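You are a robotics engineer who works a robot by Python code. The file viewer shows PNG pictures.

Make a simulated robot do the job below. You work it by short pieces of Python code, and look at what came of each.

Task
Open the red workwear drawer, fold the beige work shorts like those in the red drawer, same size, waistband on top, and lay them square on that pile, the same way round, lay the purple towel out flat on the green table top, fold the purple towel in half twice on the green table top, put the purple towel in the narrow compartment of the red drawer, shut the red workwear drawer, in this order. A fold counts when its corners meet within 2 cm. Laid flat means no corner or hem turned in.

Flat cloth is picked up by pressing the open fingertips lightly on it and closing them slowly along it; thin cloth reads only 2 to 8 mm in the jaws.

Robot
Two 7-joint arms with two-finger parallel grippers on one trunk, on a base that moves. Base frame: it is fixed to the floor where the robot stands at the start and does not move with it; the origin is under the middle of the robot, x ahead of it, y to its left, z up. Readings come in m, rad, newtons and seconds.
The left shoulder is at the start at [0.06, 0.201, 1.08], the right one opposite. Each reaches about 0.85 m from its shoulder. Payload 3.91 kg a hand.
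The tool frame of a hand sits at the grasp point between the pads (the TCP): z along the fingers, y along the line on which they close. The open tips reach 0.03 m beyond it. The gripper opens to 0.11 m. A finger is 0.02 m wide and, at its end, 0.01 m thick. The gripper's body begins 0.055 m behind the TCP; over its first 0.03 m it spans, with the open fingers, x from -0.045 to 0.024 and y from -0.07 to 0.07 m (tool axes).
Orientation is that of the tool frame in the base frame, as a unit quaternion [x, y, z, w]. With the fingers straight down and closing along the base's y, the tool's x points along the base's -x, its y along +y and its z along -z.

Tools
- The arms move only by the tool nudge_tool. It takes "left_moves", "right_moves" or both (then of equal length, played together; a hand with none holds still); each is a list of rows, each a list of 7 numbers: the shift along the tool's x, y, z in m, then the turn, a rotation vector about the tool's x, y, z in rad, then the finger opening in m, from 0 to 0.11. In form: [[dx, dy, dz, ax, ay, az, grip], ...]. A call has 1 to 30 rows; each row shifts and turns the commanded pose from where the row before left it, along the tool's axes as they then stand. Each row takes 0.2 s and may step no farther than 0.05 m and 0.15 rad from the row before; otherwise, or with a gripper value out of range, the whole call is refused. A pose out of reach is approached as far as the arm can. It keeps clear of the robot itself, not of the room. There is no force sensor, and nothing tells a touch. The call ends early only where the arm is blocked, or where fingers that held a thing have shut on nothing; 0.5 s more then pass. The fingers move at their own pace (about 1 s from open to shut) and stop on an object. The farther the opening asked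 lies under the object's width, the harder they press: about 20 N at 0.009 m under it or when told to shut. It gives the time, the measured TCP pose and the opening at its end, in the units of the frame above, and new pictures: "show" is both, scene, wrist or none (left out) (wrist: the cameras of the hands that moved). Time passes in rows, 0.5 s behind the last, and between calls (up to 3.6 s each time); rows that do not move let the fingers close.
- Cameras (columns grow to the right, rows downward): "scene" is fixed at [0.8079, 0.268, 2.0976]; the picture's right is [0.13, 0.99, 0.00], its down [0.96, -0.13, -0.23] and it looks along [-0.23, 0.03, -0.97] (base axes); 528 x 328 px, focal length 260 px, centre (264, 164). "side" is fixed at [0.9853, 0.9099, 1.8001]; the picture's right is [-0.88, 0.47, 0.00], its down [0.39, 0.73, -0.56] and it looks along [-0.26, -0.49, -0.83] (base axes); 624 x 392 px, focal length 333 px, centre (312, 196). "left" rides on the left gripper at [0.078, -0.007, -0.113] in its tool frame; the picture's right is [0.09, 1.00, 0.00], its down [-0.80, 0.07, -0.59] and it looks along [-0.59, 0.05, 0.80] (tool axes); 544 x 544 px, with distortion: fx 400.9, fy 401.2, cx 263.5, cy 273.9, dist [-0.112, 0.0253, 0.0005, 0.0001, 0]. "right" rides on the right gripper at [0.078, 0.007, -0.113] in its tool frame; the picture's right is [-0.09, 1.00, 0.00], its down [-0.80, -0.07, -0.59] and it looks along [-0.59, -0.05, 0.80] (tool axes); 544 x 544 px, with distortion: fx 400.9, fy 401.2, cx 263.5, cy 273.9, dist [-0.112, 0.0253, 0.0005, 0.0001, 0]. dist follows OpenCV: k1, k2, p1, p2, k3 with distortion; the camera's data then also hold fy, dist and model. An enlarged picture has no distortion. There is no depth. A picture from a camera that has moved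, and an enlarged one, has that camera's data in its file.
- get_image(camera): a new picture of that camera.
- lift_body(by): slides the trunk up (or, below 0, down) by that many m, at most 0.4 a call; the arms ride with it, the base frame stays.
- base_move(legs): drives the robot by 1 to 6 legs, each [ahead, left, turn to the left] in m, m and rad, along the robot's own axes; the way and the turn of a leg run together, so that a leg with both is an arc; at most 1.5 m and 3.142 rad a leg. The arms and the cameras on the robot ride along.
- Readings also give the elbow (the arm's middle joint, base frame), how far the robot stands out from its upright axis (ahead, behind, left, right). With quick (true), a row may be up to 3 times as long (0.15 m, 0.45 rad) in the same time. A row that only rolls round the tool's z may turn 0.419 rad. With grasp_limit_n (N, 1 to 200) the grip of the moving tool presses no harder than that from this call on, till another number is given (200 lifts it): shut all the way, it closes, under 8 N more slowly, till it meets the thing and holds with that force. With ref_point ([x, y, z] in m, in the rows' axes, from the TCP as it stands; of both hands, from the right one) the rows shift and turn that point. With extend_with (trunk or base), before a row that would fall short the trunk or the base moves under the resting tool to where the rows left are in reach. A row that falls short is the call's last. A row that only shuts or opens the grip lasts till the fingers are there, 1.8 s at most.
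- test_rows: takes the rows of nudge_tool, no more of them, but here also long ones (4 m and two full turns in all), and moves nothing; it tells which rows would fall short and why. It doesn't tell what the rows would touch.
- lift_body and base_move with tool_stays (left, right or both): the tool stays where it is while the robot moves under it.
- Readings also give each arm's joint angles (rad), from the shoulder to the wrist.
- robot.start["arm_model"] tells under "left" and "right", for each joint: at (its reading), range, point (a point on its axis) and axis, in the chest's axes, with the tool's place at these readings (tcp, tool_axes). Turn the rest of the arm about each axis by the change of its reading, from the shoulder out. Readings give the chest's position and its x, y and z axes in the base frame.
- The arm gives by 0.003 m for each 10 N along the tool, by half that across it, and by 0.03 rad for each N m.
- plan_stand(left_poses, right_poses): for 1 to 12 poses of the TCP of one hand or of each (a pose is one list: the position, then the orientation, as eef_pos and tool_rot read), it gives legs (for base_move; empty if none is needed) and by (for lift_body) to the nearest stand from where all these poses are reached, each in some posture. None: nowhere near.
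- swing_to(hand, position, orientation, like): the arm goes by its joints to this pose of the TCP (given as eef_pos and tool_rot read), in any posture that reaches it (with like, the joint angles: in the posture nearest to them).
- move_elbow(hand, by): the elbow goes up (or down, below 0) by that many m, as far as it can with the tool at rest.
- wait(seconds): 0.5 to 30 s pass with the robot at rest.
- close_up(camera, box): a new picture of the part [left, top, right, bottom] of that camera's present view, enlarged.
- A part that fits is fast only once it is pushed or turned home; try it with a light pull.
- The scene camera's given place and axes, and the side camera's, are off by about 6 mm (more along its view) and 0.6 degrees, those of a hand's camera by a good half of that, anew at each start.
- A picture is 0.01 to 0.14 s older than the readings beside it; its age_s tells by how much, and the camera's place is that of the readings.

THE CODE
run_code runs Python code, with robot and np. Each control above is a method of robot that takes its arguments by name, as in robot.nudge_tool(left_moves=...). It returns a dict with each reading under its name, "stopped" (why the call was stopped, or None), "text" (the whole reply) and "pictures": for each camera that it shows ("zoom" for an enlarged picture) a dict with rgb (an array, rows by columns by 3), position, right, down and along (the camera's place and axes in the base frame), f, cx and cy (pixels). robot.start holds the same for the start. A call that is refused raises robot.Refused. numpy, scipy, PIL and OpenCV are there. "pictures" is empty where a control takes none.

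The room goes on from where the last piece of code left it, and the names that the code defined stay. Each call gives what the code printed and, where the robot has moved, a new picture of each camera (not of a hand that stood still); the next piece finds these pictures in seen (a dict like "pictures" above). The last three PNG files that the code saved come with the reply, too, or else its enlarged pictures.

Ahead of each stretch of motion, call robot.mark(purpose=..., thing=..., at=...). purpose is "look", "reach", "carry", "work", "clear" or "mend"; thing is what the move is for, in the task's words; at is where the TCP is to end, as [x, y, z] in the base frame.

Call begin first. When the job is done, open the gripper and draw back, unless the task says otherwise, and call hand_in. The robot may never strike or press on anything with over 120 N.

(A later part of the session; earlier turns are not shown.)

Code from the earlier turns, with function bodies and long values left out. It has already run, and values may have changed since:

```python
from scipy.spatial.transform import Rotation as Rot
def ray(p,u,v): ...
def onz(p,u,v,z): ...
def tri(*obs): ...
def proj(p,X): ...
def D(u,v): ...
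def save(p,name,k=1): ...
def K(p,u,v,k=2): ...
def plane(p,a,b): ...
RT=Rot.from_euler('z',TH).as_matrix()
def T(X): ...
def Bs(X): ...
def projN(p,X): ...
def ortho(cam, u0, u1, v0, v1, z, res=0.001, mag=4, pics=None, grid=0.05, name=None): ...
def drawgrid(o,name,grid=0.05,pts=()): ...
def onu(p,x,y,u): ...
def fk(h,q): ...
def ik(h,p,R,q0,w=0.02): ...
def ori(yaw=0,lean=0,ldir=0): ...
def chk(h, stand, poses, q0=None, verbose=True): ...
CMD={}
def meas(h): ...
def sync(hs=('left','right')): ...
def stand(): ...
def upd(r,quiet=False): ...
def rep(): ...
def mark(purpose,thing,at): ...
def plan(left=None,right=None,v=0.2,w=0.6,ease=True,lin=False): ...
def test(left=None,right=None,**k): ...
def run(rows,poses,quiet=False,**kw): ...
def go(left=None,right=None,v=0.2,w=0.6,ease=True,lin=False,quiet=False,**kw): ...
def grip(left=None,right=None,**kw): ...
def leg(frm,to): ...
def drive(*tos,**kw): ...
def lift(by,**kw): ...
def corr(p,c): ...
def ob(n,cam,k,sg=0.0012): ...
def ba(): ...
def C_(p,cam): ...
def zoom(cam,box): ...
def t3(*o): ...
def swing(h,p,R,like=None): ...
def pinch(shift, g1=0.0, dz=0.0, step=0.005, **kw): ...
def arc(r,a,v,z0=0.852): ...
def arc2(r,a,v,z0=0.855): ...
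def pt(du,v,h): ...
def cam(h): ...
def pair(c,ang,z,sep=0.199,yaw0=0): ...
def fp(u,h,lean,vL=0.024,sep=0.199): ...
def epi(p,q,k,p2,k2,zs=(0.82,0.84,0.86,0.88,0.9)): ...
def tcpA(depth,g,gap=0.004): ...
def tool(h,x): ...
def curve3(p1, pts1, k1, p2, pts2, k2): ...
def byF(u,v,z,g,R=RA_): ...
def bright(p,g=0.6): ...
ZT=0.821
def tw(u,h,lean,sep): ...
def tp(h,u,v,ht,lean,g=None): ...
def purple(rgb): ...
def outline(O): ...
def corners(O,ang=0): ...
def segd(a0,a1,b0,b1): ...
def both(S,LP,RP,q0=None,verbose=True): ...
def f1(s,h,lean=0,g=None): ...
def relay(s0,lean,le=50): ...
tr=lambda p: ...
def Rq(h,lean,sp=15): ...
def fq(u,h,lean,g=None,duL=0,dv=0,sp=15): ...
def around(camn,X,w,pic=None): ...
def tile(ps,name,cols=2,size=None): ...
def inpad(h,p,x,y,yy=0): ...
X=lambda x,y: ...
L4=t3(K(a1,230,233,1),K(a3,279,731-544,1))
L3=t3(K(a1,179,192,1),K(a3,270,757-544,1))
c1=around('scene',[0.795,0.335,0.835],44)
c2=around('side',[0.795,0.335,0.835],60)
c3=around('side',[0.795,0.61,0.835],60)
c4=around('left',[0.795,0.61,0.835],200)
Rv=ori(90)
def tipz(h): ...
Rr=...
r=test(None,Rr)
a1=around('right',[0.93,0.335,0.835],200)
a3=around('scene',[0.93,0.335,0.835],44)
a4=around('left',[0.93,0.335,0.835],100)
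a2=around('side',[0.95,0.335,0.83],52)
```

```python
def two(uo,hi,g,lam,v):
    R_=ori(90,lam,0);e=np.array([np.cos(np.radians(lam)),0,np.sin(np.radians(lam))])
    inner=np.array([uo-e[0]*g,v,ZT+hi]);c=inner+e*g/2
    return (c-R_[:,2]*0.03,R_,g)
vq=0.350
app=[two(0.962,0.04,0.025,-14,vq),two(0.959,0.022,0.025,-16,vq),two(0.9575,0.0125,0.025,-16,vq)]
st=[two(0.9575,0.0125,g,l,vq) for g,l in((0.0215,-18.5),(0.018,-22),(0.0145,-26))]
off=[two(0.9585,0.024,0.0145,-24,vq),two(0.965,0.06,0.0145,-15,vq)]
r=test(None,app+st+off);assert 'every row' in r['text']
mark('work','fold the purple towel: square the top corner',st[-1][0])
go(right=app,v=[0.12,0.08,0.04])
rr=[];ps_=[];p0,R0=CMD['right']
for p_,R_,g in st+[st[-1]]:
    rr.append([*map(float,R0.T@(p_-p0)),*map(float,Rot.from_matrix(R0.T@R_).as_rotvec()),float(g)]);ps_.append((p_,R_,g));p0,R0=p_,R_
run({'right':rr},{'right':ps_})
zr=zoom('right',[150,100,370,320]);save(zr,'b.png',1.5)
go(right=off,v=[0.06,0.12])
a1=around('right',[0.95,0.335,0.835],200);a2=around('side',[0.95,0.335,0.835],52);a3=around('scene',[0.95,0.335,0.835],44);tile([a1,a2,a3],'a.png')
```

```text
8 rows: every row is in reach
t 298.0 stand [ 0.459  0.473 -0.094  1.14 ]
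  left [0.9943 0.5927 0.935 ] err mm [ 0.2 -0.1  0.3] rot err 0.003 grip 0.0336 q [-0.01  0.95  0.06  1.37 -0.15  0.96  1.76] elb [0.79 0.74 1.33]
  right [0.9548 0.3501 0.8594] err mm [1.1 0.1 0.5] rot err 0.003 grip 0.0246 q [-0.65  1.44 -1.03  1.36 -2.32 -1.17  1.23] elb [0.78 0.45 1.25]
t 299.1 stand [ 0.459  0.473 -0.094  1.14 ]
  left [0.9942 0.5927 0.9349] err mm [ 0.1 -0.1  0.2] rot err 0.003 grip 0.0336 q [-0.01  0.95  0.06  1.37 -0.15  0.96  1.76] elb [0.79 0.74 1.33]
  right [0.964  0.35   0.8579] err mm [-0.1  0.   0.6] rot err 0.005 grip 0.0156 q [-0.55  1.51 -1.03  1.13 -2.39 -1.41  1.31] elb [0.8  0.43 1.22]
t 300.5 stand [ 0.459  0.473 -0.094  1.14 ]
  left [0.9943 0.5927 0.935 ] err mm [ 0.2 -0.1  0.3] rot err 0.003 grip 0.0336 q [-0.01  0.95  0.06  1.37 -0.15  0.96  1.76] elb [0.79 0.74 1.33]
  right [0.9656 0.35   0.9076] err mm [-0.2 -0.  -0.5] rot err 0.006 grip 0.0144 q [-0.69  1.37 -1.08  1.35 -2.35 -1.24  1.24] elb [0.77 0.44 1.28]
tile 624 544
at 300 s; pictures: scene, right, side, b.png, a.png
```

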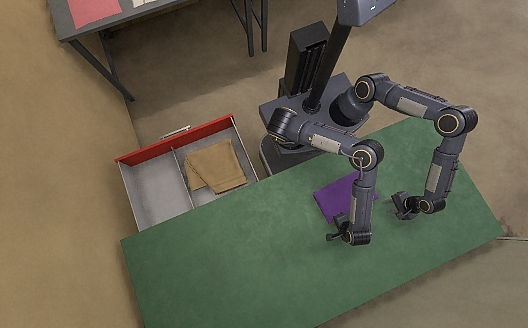

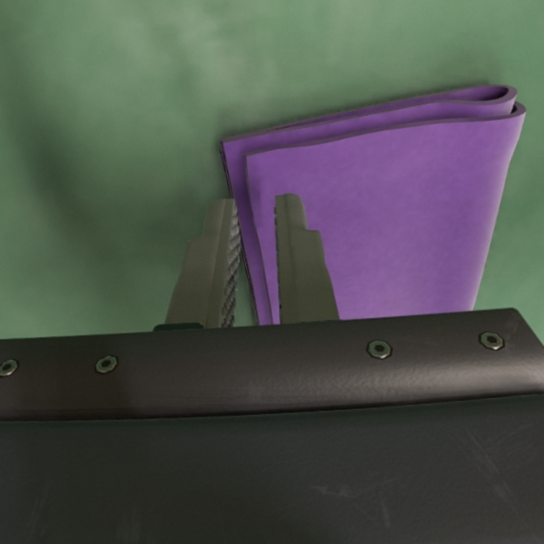

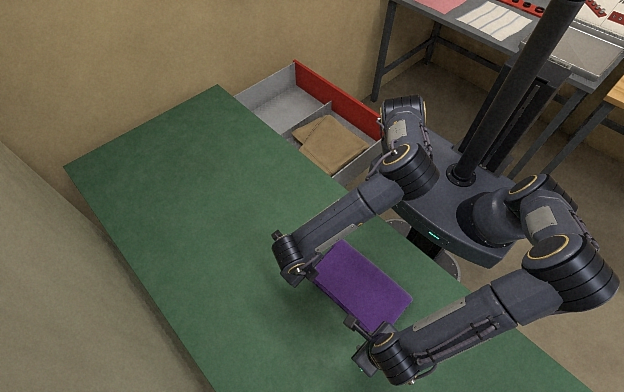

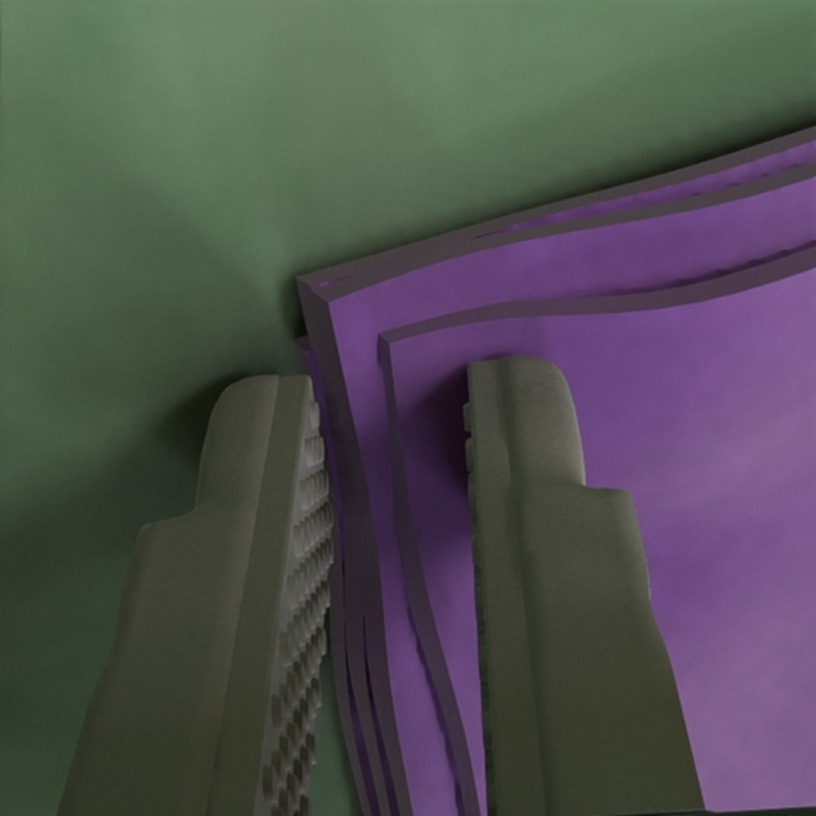

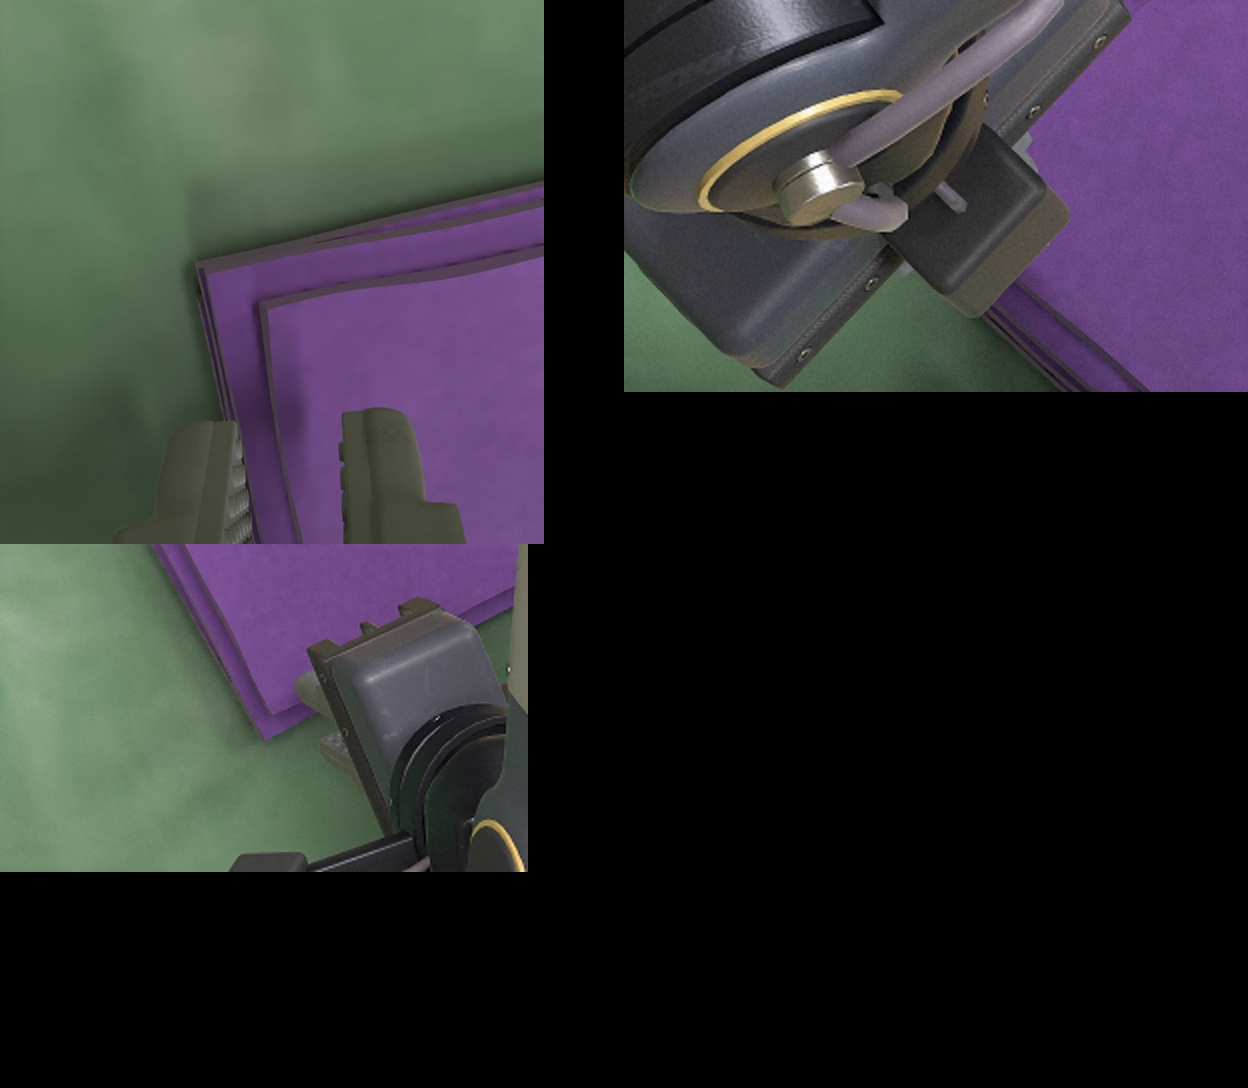

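```python
L4=t3(K(a1,270,308,1),K(a3,273,714-544,1));L3=t3(K(a1,207,274,1),K(a3,266,739-544,1));print('L4',L4,'L3',L3)
print('L2',T(onz(*K(a1,197,263,1),0.826)),'L1',T(onz(*K(a1,197,295,1),0.822)))
a1=around('right',[0.95,0.335,0.835],100);a3=around('scene',[0.95,0.335,0.835],30);a4=around('left',[0.95,0.45,0.835],200);tile([a1,a3,a4],'a.png')
```

```text
L4 (array([0.953 , 0.3363, 0.8441]), [0.0001, 0.0001]) L3 (array([0.9615, 0.3322, 0.8325]), [0.0001, 0.0001])
L2 [0.9622 0.3321 0.826 ] L1 [0.9626 0.3394 0.822 ]
tile 544 544
at 300 s; pictures: a.png
```

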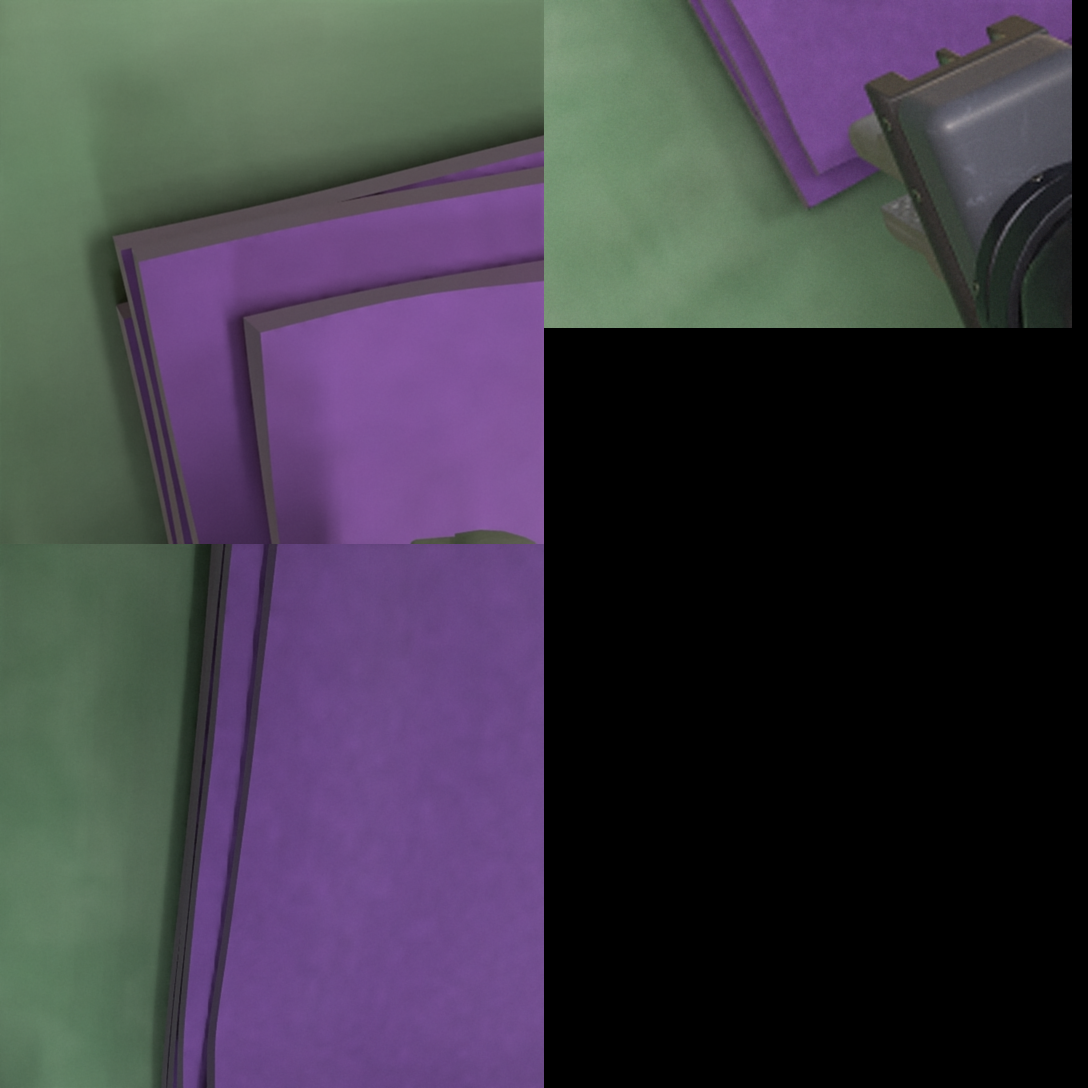

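```python
OD=ortho('side',0.72,1.0,0.28,0.68,0.834,res=0.0005,name='a.png')
P=outline(OD)
for v in (0.345,0.37,0.40,0.45,0.5,0.55,0.58,0.60):
    s=P[abs(P[:,1]-v)<0.001];print(v,s[:,0].min().round(4) if len(s) else None)
c=cam('right');print(T(onz(*K(c,526,110,1),0.836)),T(onz(*K(c,517,92,1),0.834)))
```

```text
0.345 0.7925
0.37 0.7925
0.4 0.7905
0.45 0.788
0.5 0.786
0.55 0.785
0.58 0.785
0.6 0.7875
[0.7865 0.337  0.836 ] [0.7945 0.3267 0.834 ]
at 300 s; pictures: a.png
```

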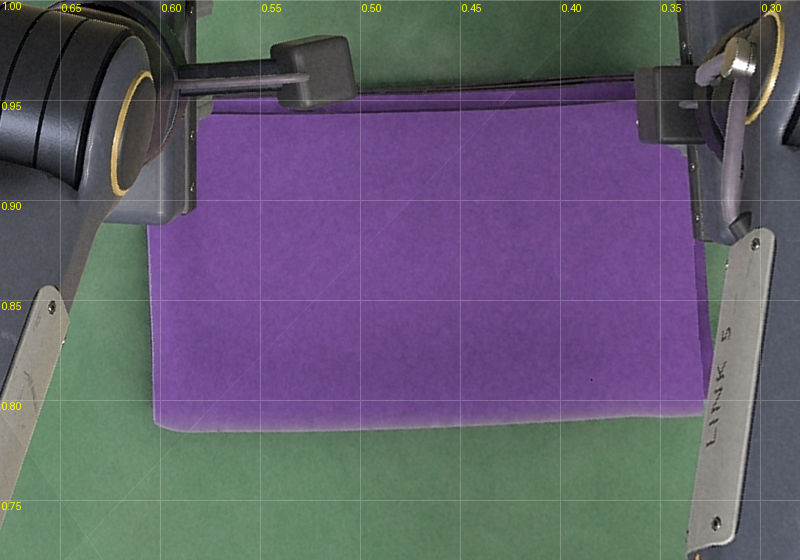

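```python
pL=np.array([0.843,0.565,0]);pR=np.array([0.848,0.375,0])
Ll=[(pL+[0.03,0.005,tipz(0.06)],Rv,0.0),(pL+[0,0,tipz(0.03)],Rv,0.0),(pL+[0,0,tipz(0.0125)],Rv,0.0)]
Rr=[(pR+[0.03,-0.005,tipz(0.06)],Rv,0.0),(pR+[0,0,tipz(0.03)],Rv,0.0),(pR+[0,0,tipz(0.0125)],Rv,0.0)]
r=test(Ll,Rr);assert 'every row' in r['text']
mark('reach','purple towel',pR+[0,0,tipz(0.0125)])
go(left=Ll,right=Rr,v=[0.16,0.1,0.05],w=0.6)
mark('carry','purple towel, slid to the table edge',pR+[-0.188,0,tipz(0.0125)])
S=stand();drive((S[0]-0.187,S[1],S[2]-1.0))
O=ortho('scene',0.55,0.85,0.28,0.68,0.836,res=0.0005,name='a.png')
```

```text
7 rows: every row is in reach
t 302.7 stand [ 0.458  0.473 -0.094  1.14 ]
  left [0.8431 0.5648 0.8646] err mm [ 0.1 -0.2  1.1] rot err 0.004 grip 0.0 q [-0.46  0.96 -0.27  2.01 -0.38  0.32  2.23] elb [0.76 0.62 1.37]
  right [0.848  0.3748 0.864 ] err mm [ 0.  -0.2  0.5] rot err 0.002 grip 0.0 q [-0.93  1.24 -0.88  1.99 -2.03 -0.58  0.95] elb [0.71 0.47 1.33]
t 304.6 stand [ 0.268  0.474 -1.068  1.14 ]
  left [0.6587 0.5584 0.8649] err mm [0. 0. 0.] rot err 0.000 grip 0.0 q [-0.46  0.95 -0.27  2.01 -0.38  0.32  2.23] elb [0.58 0.62 1.37]
  right [0.6598 0.3685 0.8644] err mm [0. 0. 0.] rot err 0.000 grip 0.0 q [-0.93  1.24 -0.88  1.99 -2.03 -0.58  0.95] elb [0.52 0.47 1.33]
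at 305 s; pictures: scene, right, left, side, a.png
```

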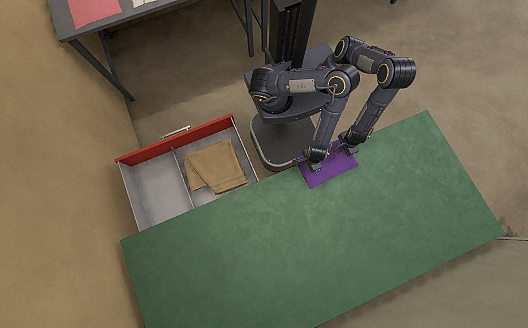

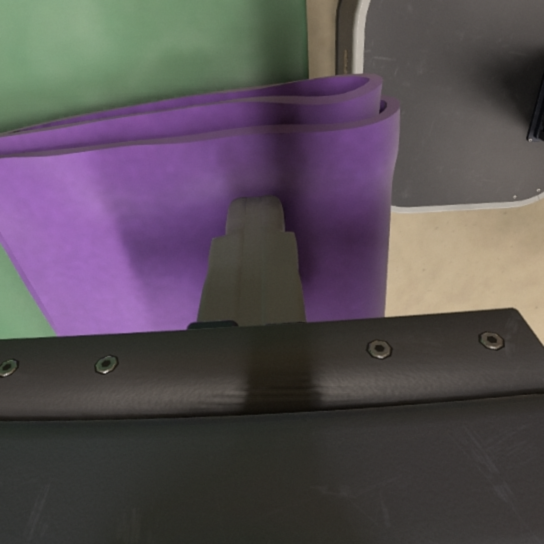

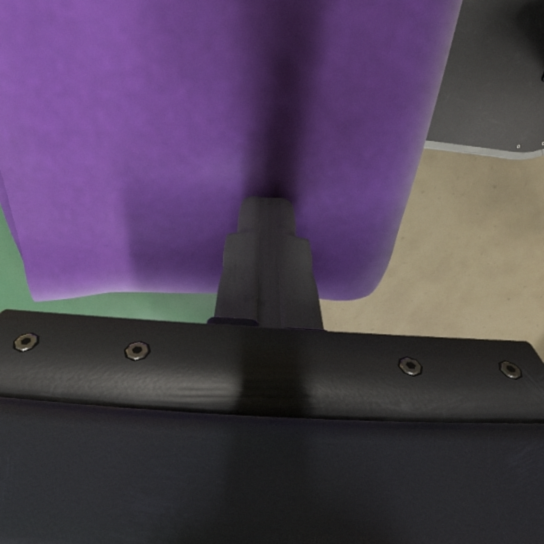

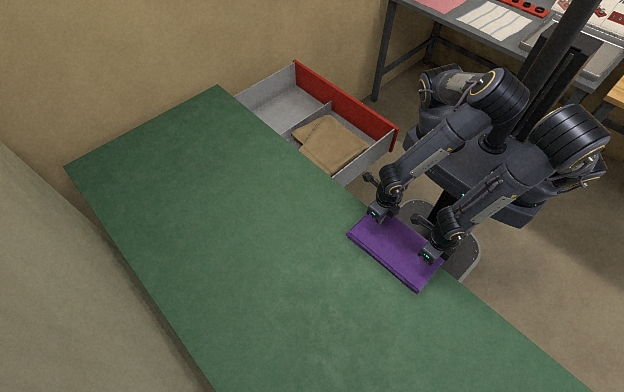

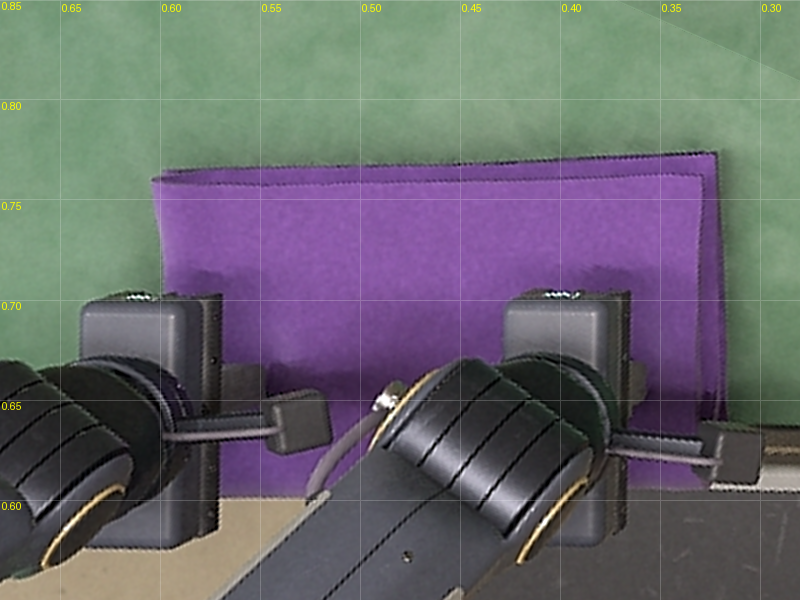

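```python
VL2,VR2=0.556,0.366
mark('reach','purple towel, at its fold',fq(0.631,0.007,66,sp=0)[1][0])
Ll=[(CMD['left'][0]+[0,0,0.03],Rv,0.0),(fq(0.72,0.12,30,sp=0)[0][0]+[0,0.02,0],Rq('left',30,0),0.06)]
Rr=[(CMD['right'][0]+[0,0,0.03],Rv,0.0),([0.69,0.36,0.985],Rq('right',5,0),0.06)]
r=test(Ll,Rr);assert 'every row' in r['text']
go(left=Ll,right=Rr,v=[0.1,0.18],w=0.7)
drive((0.12,0.461,0))
tgt=fq(0.57,0.115,30,sp=0)[1]
q=chk('right',stand(),[tgt[:2]],[0.0,0.6,0.1,2.1,0,-0.2,-1.6])
```

```text
8 rows: left hand would fall short: row 7, 8 (row 7: the arm would meet the other arm; short by 0.012 m and 0.07 rad; another posture of the arm reaches the last pose; with extend_with the robot looks for a place from which the rows are in reach)
Traceback (most recent call last):
  File "code130", line 6, in <module>
    r=test(Ll,Rr);assert 'every row' in r['text']
                         ^^^^^^^^^^^^^^^^^^^^^^^^
AssertionError
at 305 s; pictures: scene, side
```

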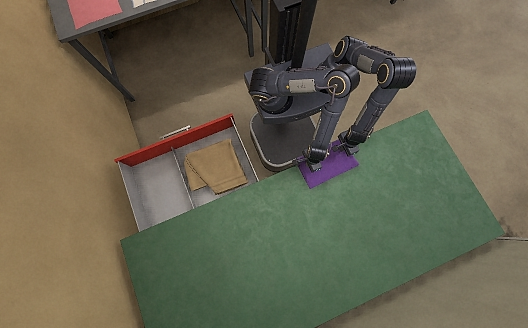

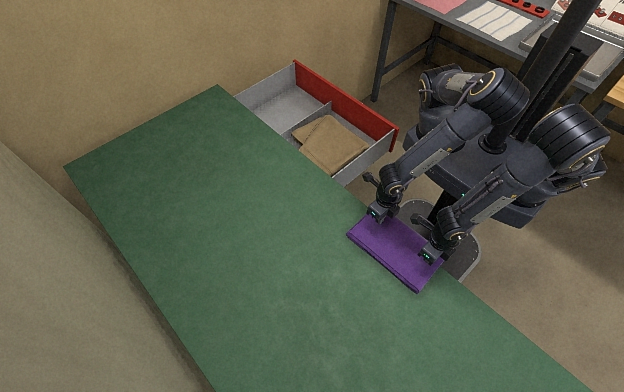

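```python
Ll=[(CMD['left'][0]+[0,0,0.03],Rv,0.0),([0.715,0.585,0.97],Rq('left',18,0),0.06)]
Rr=[(CMD['right'][0]+[0,0,0.03],Rv,0.0),([0.70,0.345,0.985],Rq('right',5,0),0.06)]
r=test(Ll,Rr);assert 'every row' in r['text']
go(left=Ll,right=Rr,v=[0.1,0.18],w=0.7)
drive((0.12,0.461,0))
tgt=fq(0.57,0.115,30,sp=0,dv=-0.01)[1]
q=chk('right',stand(),[tgt[:2]],[0.2,0.6,0.3,2.1,0,-0.2,-1.7])
O=ortho('scene',0.55,0.85,0.28,0.68,0.834,res=0.0005,name='a.png')
```

```text
6 rows: every row is in reach
t 306.5 stand [ 0.268  0.474 -1.068  1.14 ]
  left [0.715  0.5849 0.9698] err mm [ 0.  -0.1 -0.2] rot err 0.004 grip 0.06 q [-0.67  0.67 -0.51  2.09 -0.45  0.25  2.26] elb [0.5  0.64 1.43]
  right [0.7    0.3451 0.9854] err mm [-0.   0.1  0.4] rot err 0.004 grip 0.0597 q [-1.1   1.06 -1.2   1.95 -2.28 -0.81  1.06] elb [0.46 0.46 1.39]
t 308.2 stand [ 0.121  0.457 -0.266  1.14 ]
  left [0.5626 0.5815 0.9704] err mm [0. 0. 0.] rot err 0.000 grip 0.06 q [-0.68  0.67 -0.51  2.09 -0.45  0.26  2.26] elb [0.34 0.63 1.43]
  right [0.5528 0.3417 0.9854] err mm [0. 0. 0.] rot err 0.000 grip 0.0597 q [-1.1   1.06 -1.2   1.95 -2.28 -0.81  1.06] elb [0.32 0.45 1.39]
   [0.555 0.356 0.962] err 0.000 [-0.9   0.81 -0.67  2.21  0.43 -0.12 -1.62] elbow [0.33 0.35 1.43] wrist(chest) [ 0.33 -0.1  -0.  ]
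at 308 s; pictures: scene, right, left, side, a.png
```

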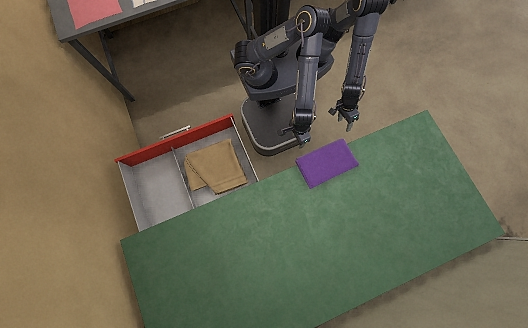

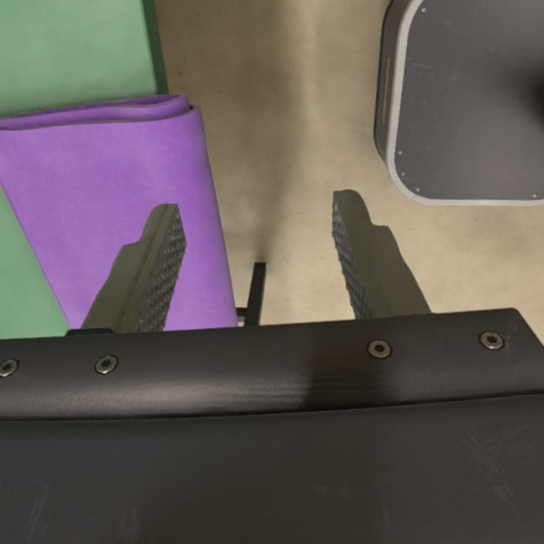

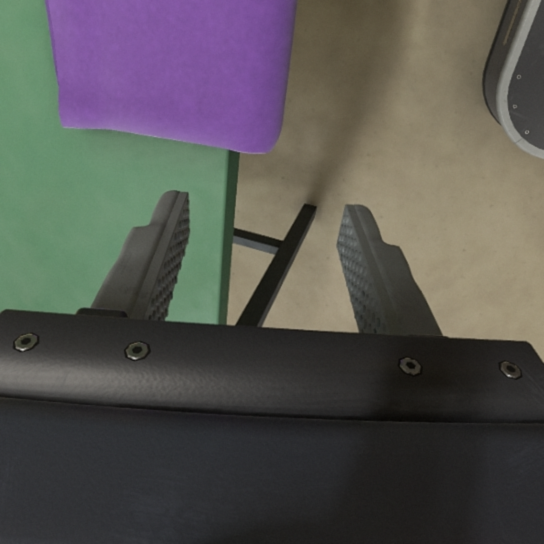

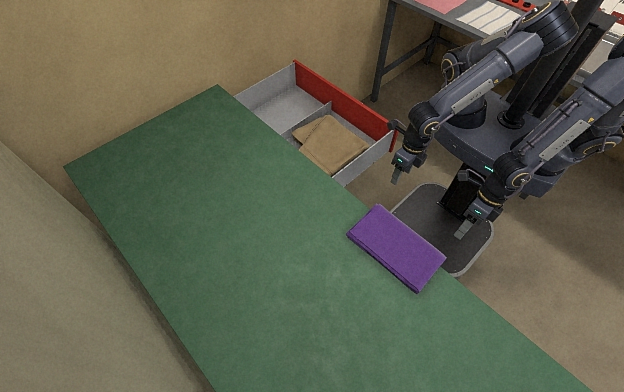

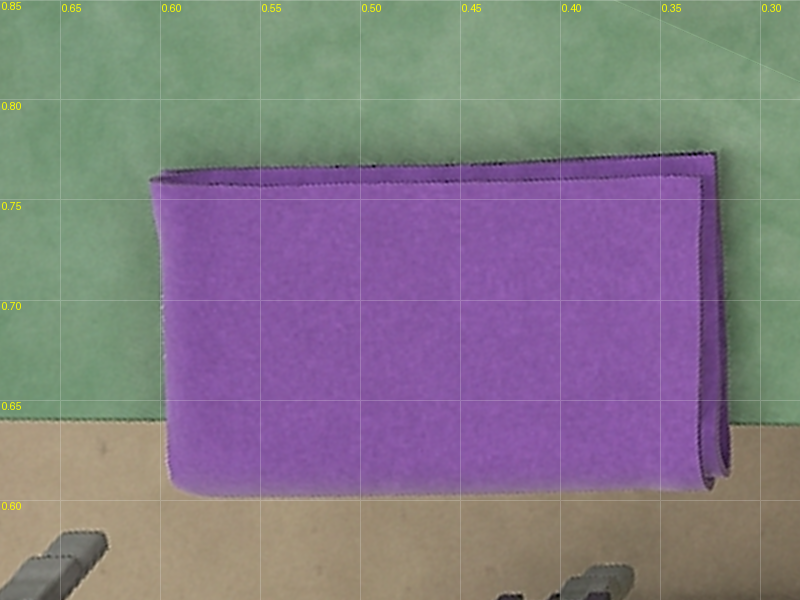

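```python
VL2,VR2=0.556,0.362
app=[fq(0.565,0.06,42,0.06,sp=0),fq(0.588,0.012,64,0.06,sp=0),fq(0.631,0.007,66,0.055,sp=0)]
r=test([x[0] for x in app],[x[1] for x in app])
SEP=VL2-VR2
def pk(c,ang,z,lean,g=None):
    # c: middle of the fingertips (u,v); ang: direction in which the fingers lean (0: +u, -90: -v); z: fingertip height
    Rz_=Rot.from_euler('z',ang,degrees=True).as_matrix();R_=Rz_@ori(90,lean,0);d=Rz_@np.array([0,SEP/2,0]);m=np.array([c[0],c[1],z])-R_[:,2]*0.03
    return (m+d,R_,g),(m-d,R_,g)
def rel_to(S_from,S_to,poses):
    # poses meant for stand S_from, restated for stand S_to
    Rd=Rot.from_euler('z',S_to[2]-S_from[2],degrees=True).as_matrix();out=[]
    for p_,R_,*g in poses: out.append((Rd@(np.array(p_)-[S_from[0],S_from[1],0])+[S_to[0],S_to[1],0],Rd@R_,*g))
    return out
ZF=0.652
SD=(0.03,-0.10,-25,1.14)
dr=[pk((0.455,-0.455),-90,1.0,55),pk((0.455,-0.455),-90,ZF+0.155,55),pk((0.455,-0.39),-90,ZF+0.09,50),pk((0.455,-0.335),-90,ZF+0.03,22)]
lift_=[fq(0.64,0.06,60,sp=0),fq(0.66,0.18,50,sp=0)]
S=stand()
Lr=[x[0] for x in app+lift_]+rel_to(SD,S,[x[0] for x in dr]);Rr=[x[1] for x in app+lift_]+rel_to(SD,S,[x[1] for x in dr])
r=test(Lr,Rr)
```

```text
12 rows: every row is in reach
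40 rows: every row is in reach
at 308 s; pictures: scene, side
```

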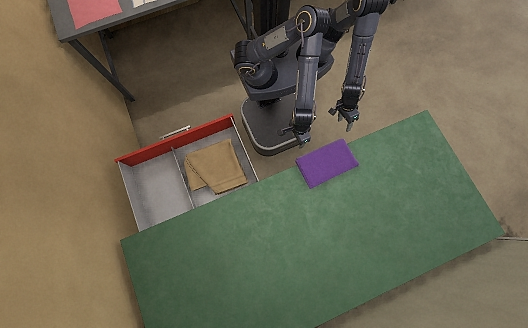

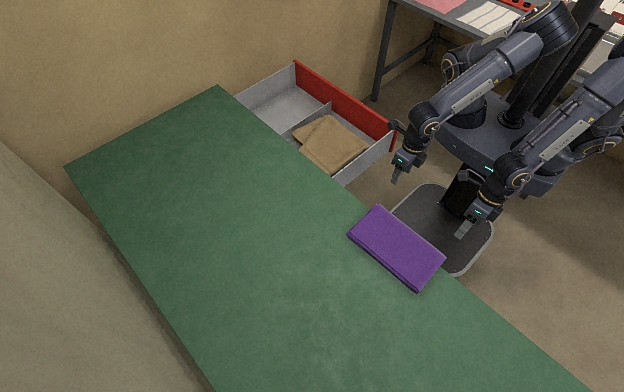

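```python
go(left=[x[0] for x in app],right=[x[1] for x in app],v=[0.18,0.14,0.08],w=0.7)
```

```text
t 312.8 stand [ 0.121  0.457 -0.266  1.141]
  left [0.6045 0.5561 0.8396] err mm [ 0.9  0.1 -0.6] rot err 0.006 grip 0.057 q [-0.77  1.6  -0.56  2.06  0.48 -1.21  1.99] elb [0.42 0.44 1.21]
  right [0.6042 0.3611 0.8401] err mm [ 0.6 -0.9 -0.1] rot err 0.006 grip 0.0558 q [-0.26  1.41 -0.14  2.06 -2.84  1.44  1.44] elb [0.5  0.32 1.22]
at 313 s; pictures: scene, right, left, side
```

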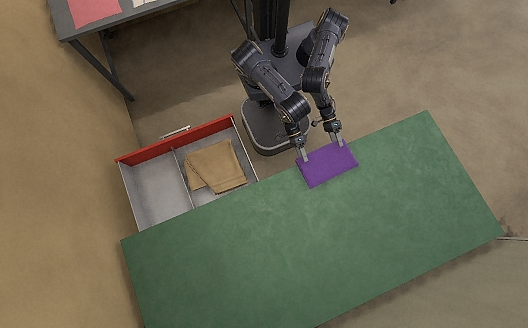

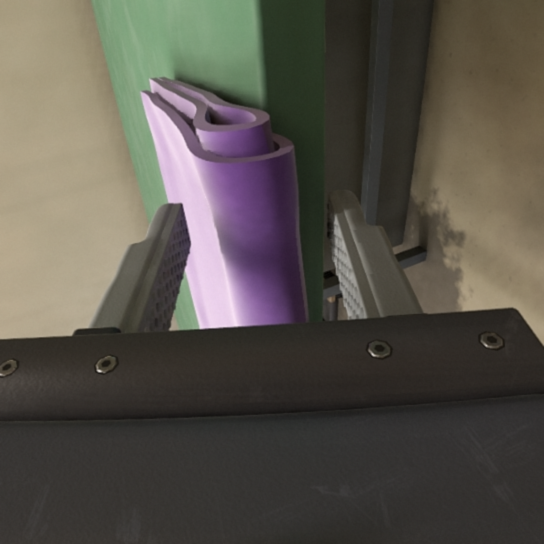

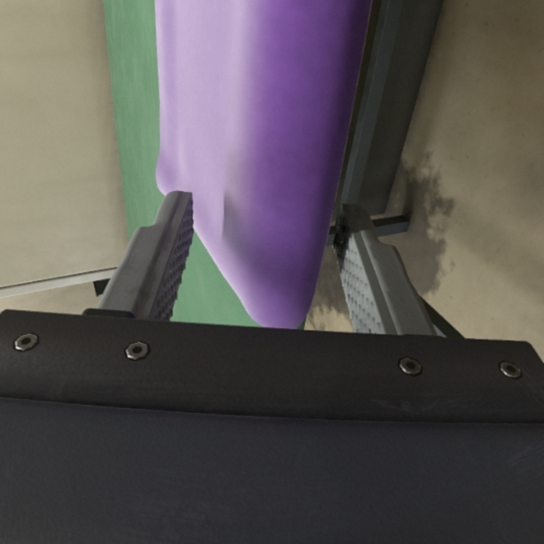

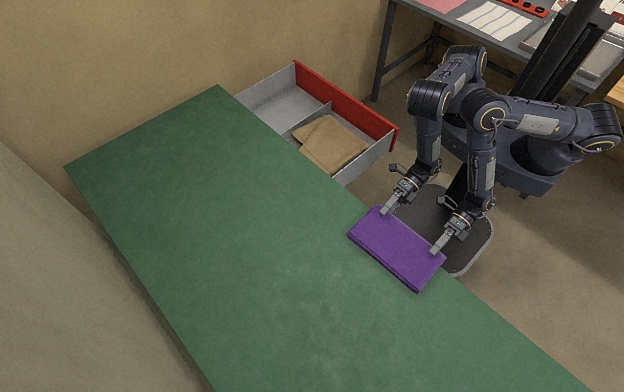

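```python
grip(left=0.0,right=0.0)
S=stand()
Lr=[x[0] for x in lift_]+rel_to(SD,S,[x[0] for x in dr]);Rr=[x[1] for x in lift_]+rel_to(SD,S,[x[1] for x in dr])
r=test(Lr,Rr)
zl=zoom('left',[150,110,390,350]);zr=zoom('right',[120,60,400,340]);tile([zl,zr],'a.png')
O=ortho('scene',0.55,0.85,0.28,0.68,0.834,res=0.0005,name='b.png')
```

```text
t 314.2 stand [ 0.121  0.457 -0.266  1.141]
  left [0.6042 0.5564 0.8401] err mm [ 0.7  0.4 -0.1] rot err 0.008 grip 0.0132 q [-0.76  1.6  -0.56  2.06  0.48 -1.22  2.  ] elb [0.42 0.44 1.21]
  right [0.6039 0.3616 0.8408] err mm [ 0.3 -0.4  0.6] rot err 0.006 grip 0.0132 q [-0.26  1.41 -0.14  2.06 -2.84  1.45  1.44] elb [0.5  0.32 1.22]
29 rows: every row is in reach
tile 544 544
at 314 s; pictures: scene, right, left, side, a.png, b.png
```

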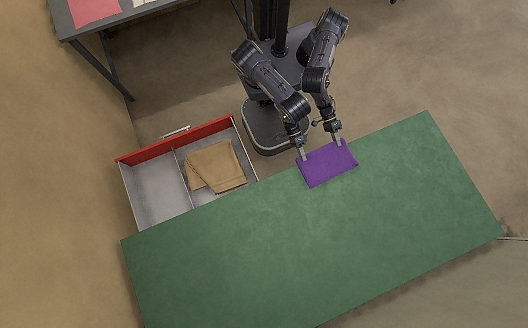

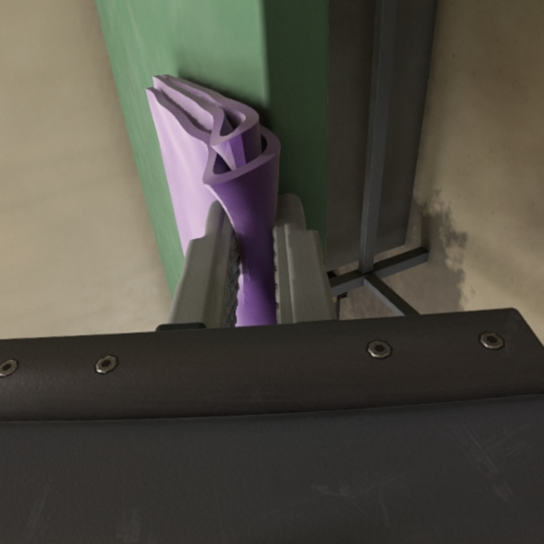

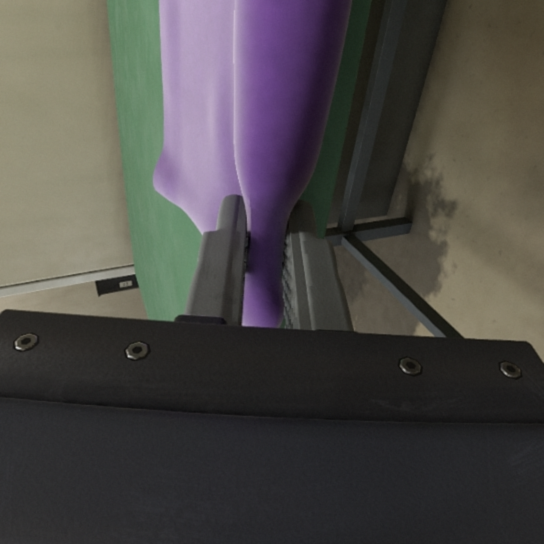

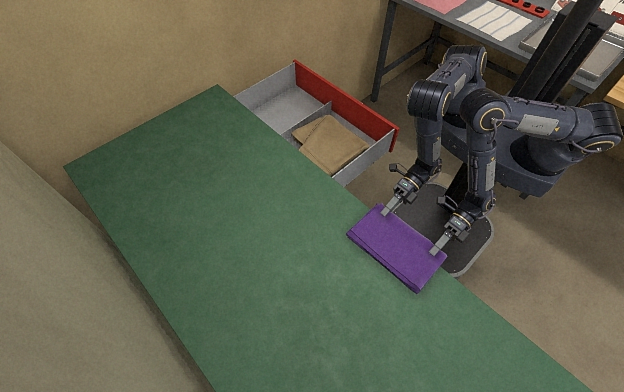

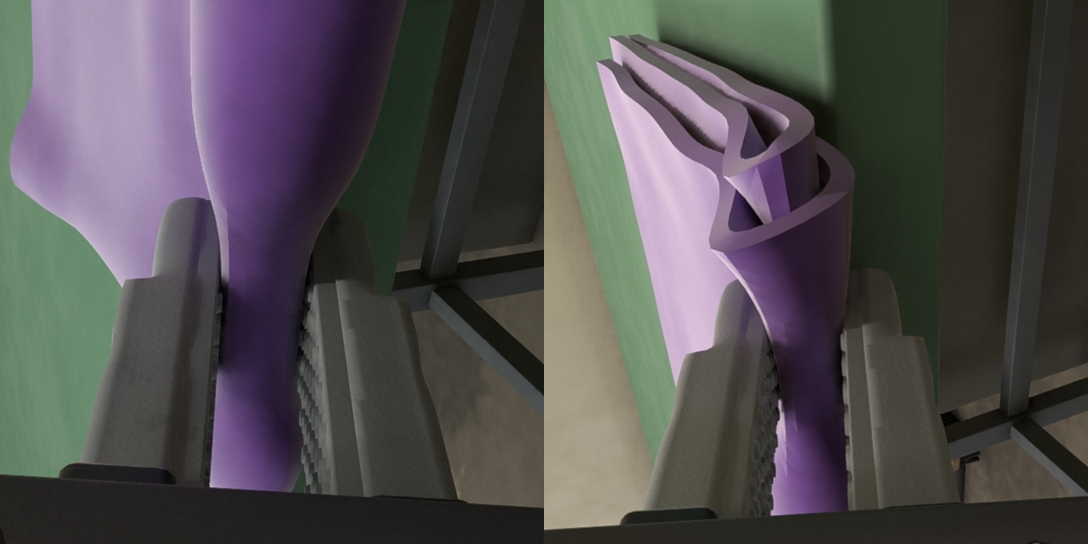

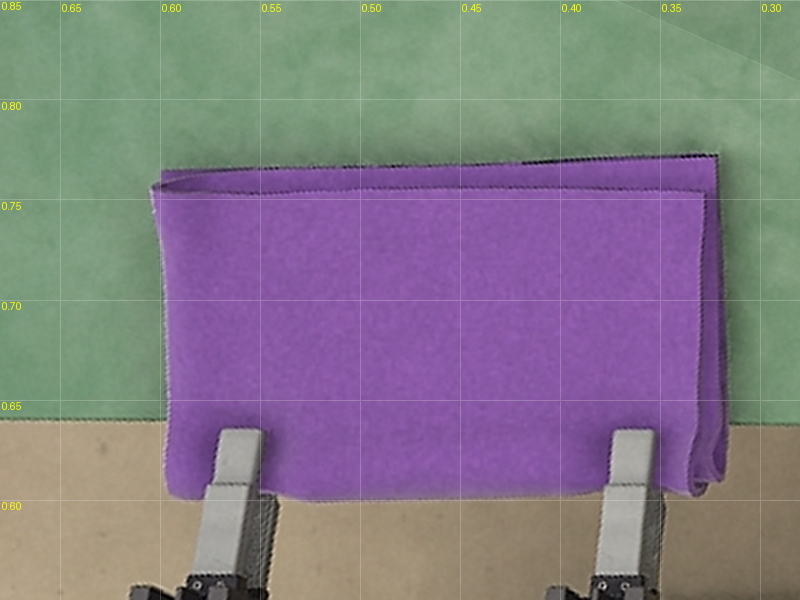

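```python
SD=(0.03,-0.10,-25,1.14);UC=0.452
top=pk((UC,-0.47),-90,1.01,20)
lift_=[fq(0.634,0.04,62,sp=0),fq(0.675,0.12,48,sp=0),pk((0.69,0.44),-12,0.995,34)]
S=stand();tl,tr_=rel_to(SD,S,[top[0]])[0],rel_to(SD,S,[top[1]])[0]
Lr=[x[0] for x in lift_]+[tl];Rr=[x[1] for x in lift_]+[tr_]
dr=[pk((UC,-0.492),-90,ZF+0.20,15),pk((UC,-0.49),-90,ZF+0.148,15),pk((UC,-0.44),-90,ZF+0.115,15),pk((UC,-0.375),-90,ZF+0.06,18),pk((UC,-0.34),-90,ZF+0.03,26)]
r=test(Lr+rel_to(SD,S,[x[0] for x in dr]),Rr+rel_to(SD,S,[x[1] for x in dr]));assert 'every row' in r['text']
r=test(Lr,Rr);assert 'every row' in r['text']
mark('carry','purple towel, to the narrow compartment',dr[-1][1][0])
go(left=Lr,right=Rr,v=[0.1,0.14,0.15,0.16],w=0.55)
```

```text
28 rows: every row is in reach
16 rows: every row is in reach
t 318.7 stand [ 0.121  0.457 -0.266  1.141]
  left [0.7425 0.3474 1.0375] err mm [-0.2 -0.2 -0.7] rot err 0.003 grip 0.0126 q [-0.44  1.16  0.05  0.85 -0.16  1.01  0.95] elb [0.46 0.58 1.31]
  right [0.5665 0.2659 1.0382] err mm [-0.  -0.6  0. ] rot err 0.005 grip 0.0132 q [-0.61  0.54 -0.42  1.92 -0.65  0.84  0.24] elb [0.32 0.25 1.45]
at 319 s; pictures: scene, right, left, side
```

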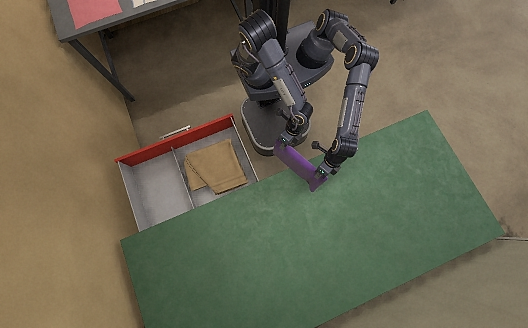

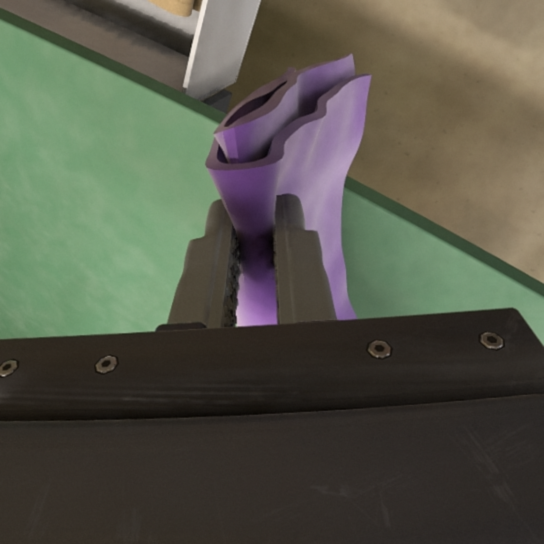

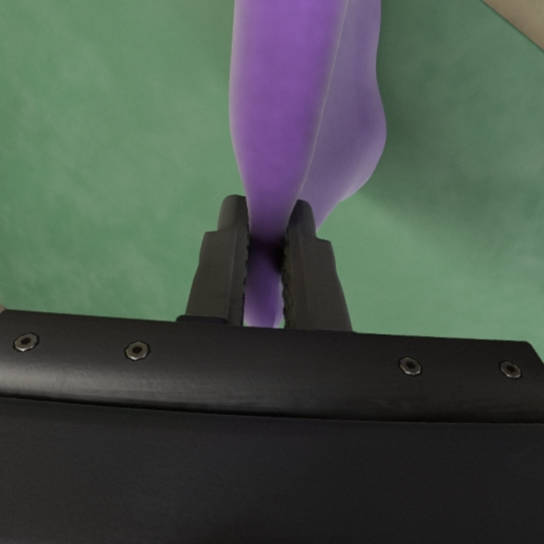

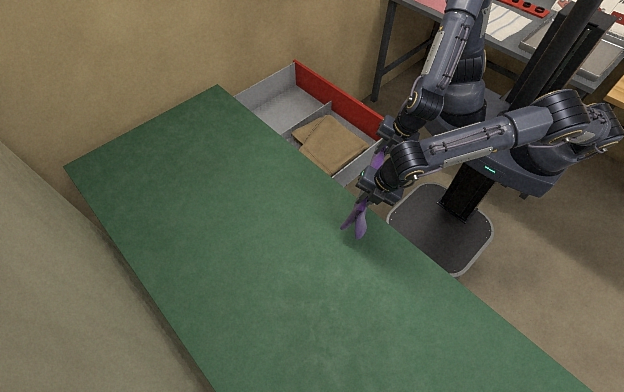

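```python
a2=around('side',[0.73,0.36,0.92],90);a3=around('scene',[0.66,0.31,0.93],90);a1=zoom('right',[160,0,420,260]);a4=zoom('left',[180,0,440,260])
tile([a1,a4,a2,a3],'a.png')
```

```text
tile 624 544
at 320 s; pictures: a.png
```

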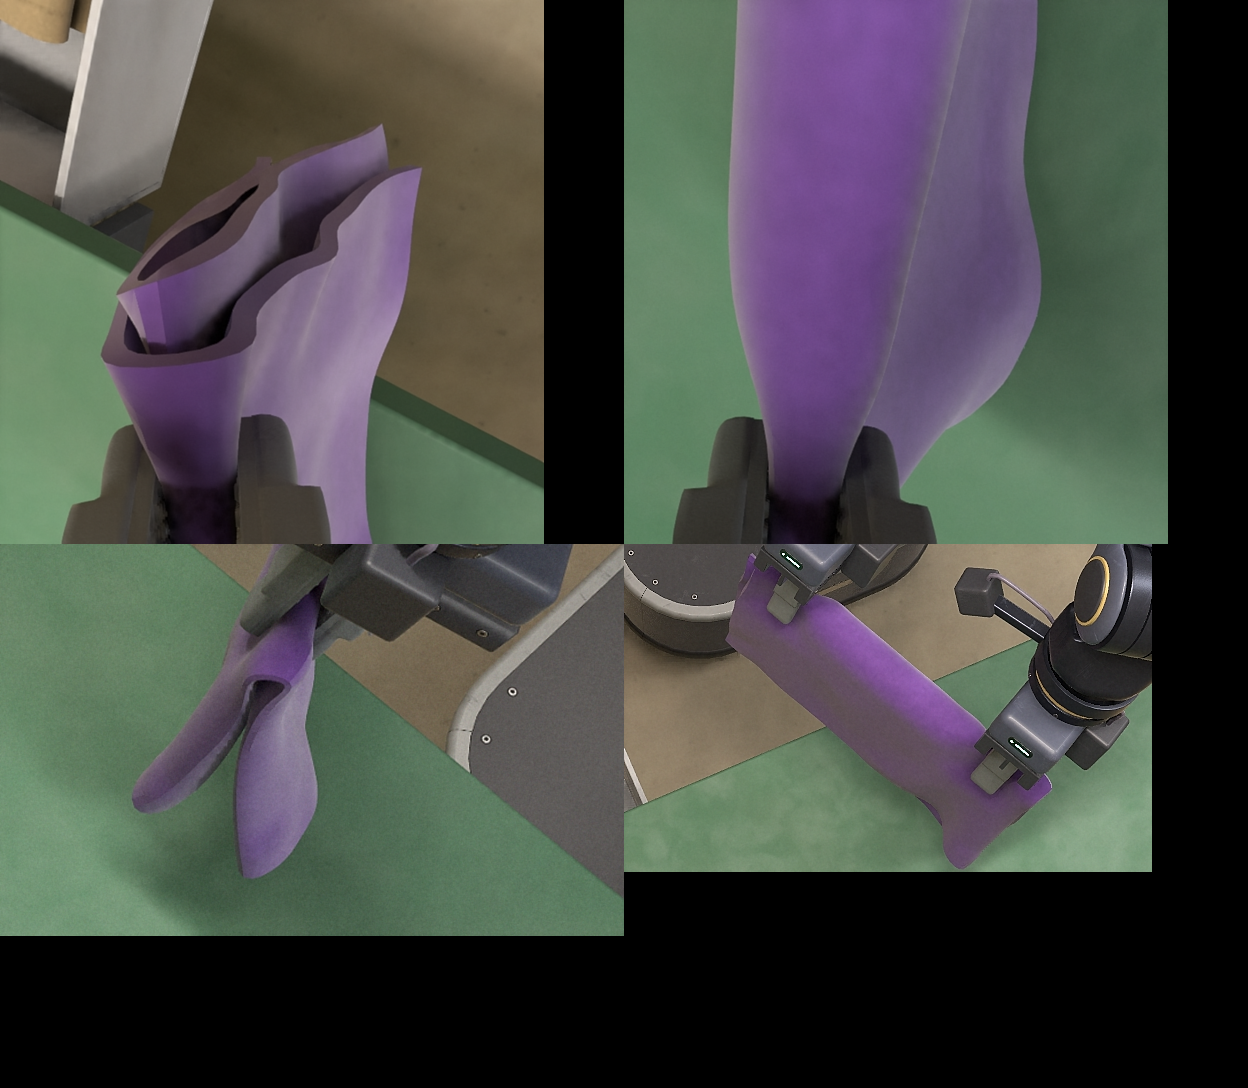

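```python
pp,R_=meas('right')[:2];tip=pp+R_[:,2]*0.03;dirs=np.array([R_[0,2],R_[1,2],0]);dirs/=np.linalg.norm(dirs);ax=R_[:,0]
def prof(pts,xo):
    out=[]
    for x,y in pts:
        o,d=ray(a1,x,y);o=T(o);d=RT.T@d;t=((tip+ax*xo-o)@ax)/(d@ax);X_=o+d*t-tip;out.append([-X_@dirs,X_[2]])
    out=np.array(out);return out,np.linalg.norm(np.diff(out,axis=0),axis=1).sum()
for nm,pts,xs in(('L1',[(112,356),(190,358),(240,335),(252,292),(290,262),(325,248),(332,218),(372,182),(419,168)],(0.030,0.034,0.038)),('L2',[(122,292),(160,278),(235,245),(272,200),(280,170),(325,145),(381,125)],(0.038,0.042,0.046))):
    for xo in xs:
        o,l=prof(pts,xo);print(nm,xo,'len %.3f'%l,np.round(o*100,1).tolist())
```

```text
L1 0.03 len 0.170 [[-0.6, 2.0], [0.7, 1.9], [1.2, 0.8], [0.7, -1.5], [0.9, -3.5], [1.4, -4.5], [1.0, -7.2], [1.2, -11.3], [2.3, -13.1]]
L1 0.034 len 0.156 [[-0.1, 2.9], [1.1, 2.9], [1.6, 1.8], [1.1, -0.2], [1.3, -2.1], [1.8, -3.1], [1.4, -5.5], [1.6, -9.2], [2.5, -10.9]]
L1 0.038 len 0.142 [[0.4, 3.9], [1.6, 3.8], [2.0, 2.9], [1.6, 1.0], [1.7, -0.7], [2.1, -1.6], [1.8, -3.8], [1.9, -7.2], [2.8, -8.7]]
L2 0.038 len 0.175 [[-0.7, 1.2], [-0.3, 0.4], [0.3, -1.7], [-0.0, -5.4], [-0.8, -8.9], [-0.5, -12.5], [0.6, -15.9]]
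L2 0.042 len 0.158 [[-0.1, 2.4], [0.3, 1.7], [0.9, -0.2], [0.5, -3.6], [-0.2, -6.7], [0.2, -9.9], [1.1, -12.9]]
L2 0.046 len 0.140 [[0.6, 3.6], [0.9, 3.0], [1.4, 1.3], [1.1, -1.7], [0.5, -4.4], [0.8, -7.3], [1.6, -10.0]]
at 320 s; pictures: none, as the robot has not moved
```

```python
drive((0.06,0.20,-8),(0.035,-0.10,-25))
O=ortho('scene',0.15,0.70,-0.62,0.16,0.705,res=0.0008,name='a.png')
```

```text
t 323.8 stand [  0.039  -0.096 -24.903   1.141]
  left [ 0.5536 -0.461   1.0371] err mm [0. 0. 0.] rot err 0.000 grip 0.012 q [-0.44  1.16  0.05  0.85 -0.16  1.01  0.95] elb [ 0.4  -0.13  1.31]
  right [ 0.3596 -0.4617  1.0377] err mm [0. 0. 0.] rot err 0.000 grip 0.0126 q [-0.6   0.54 -0.42  1.92 -0.65  0.84  0.24] elb [ 0.13 -0.37  1.45]
at 324 s; pictures: scene, right, left, side, a.png
```

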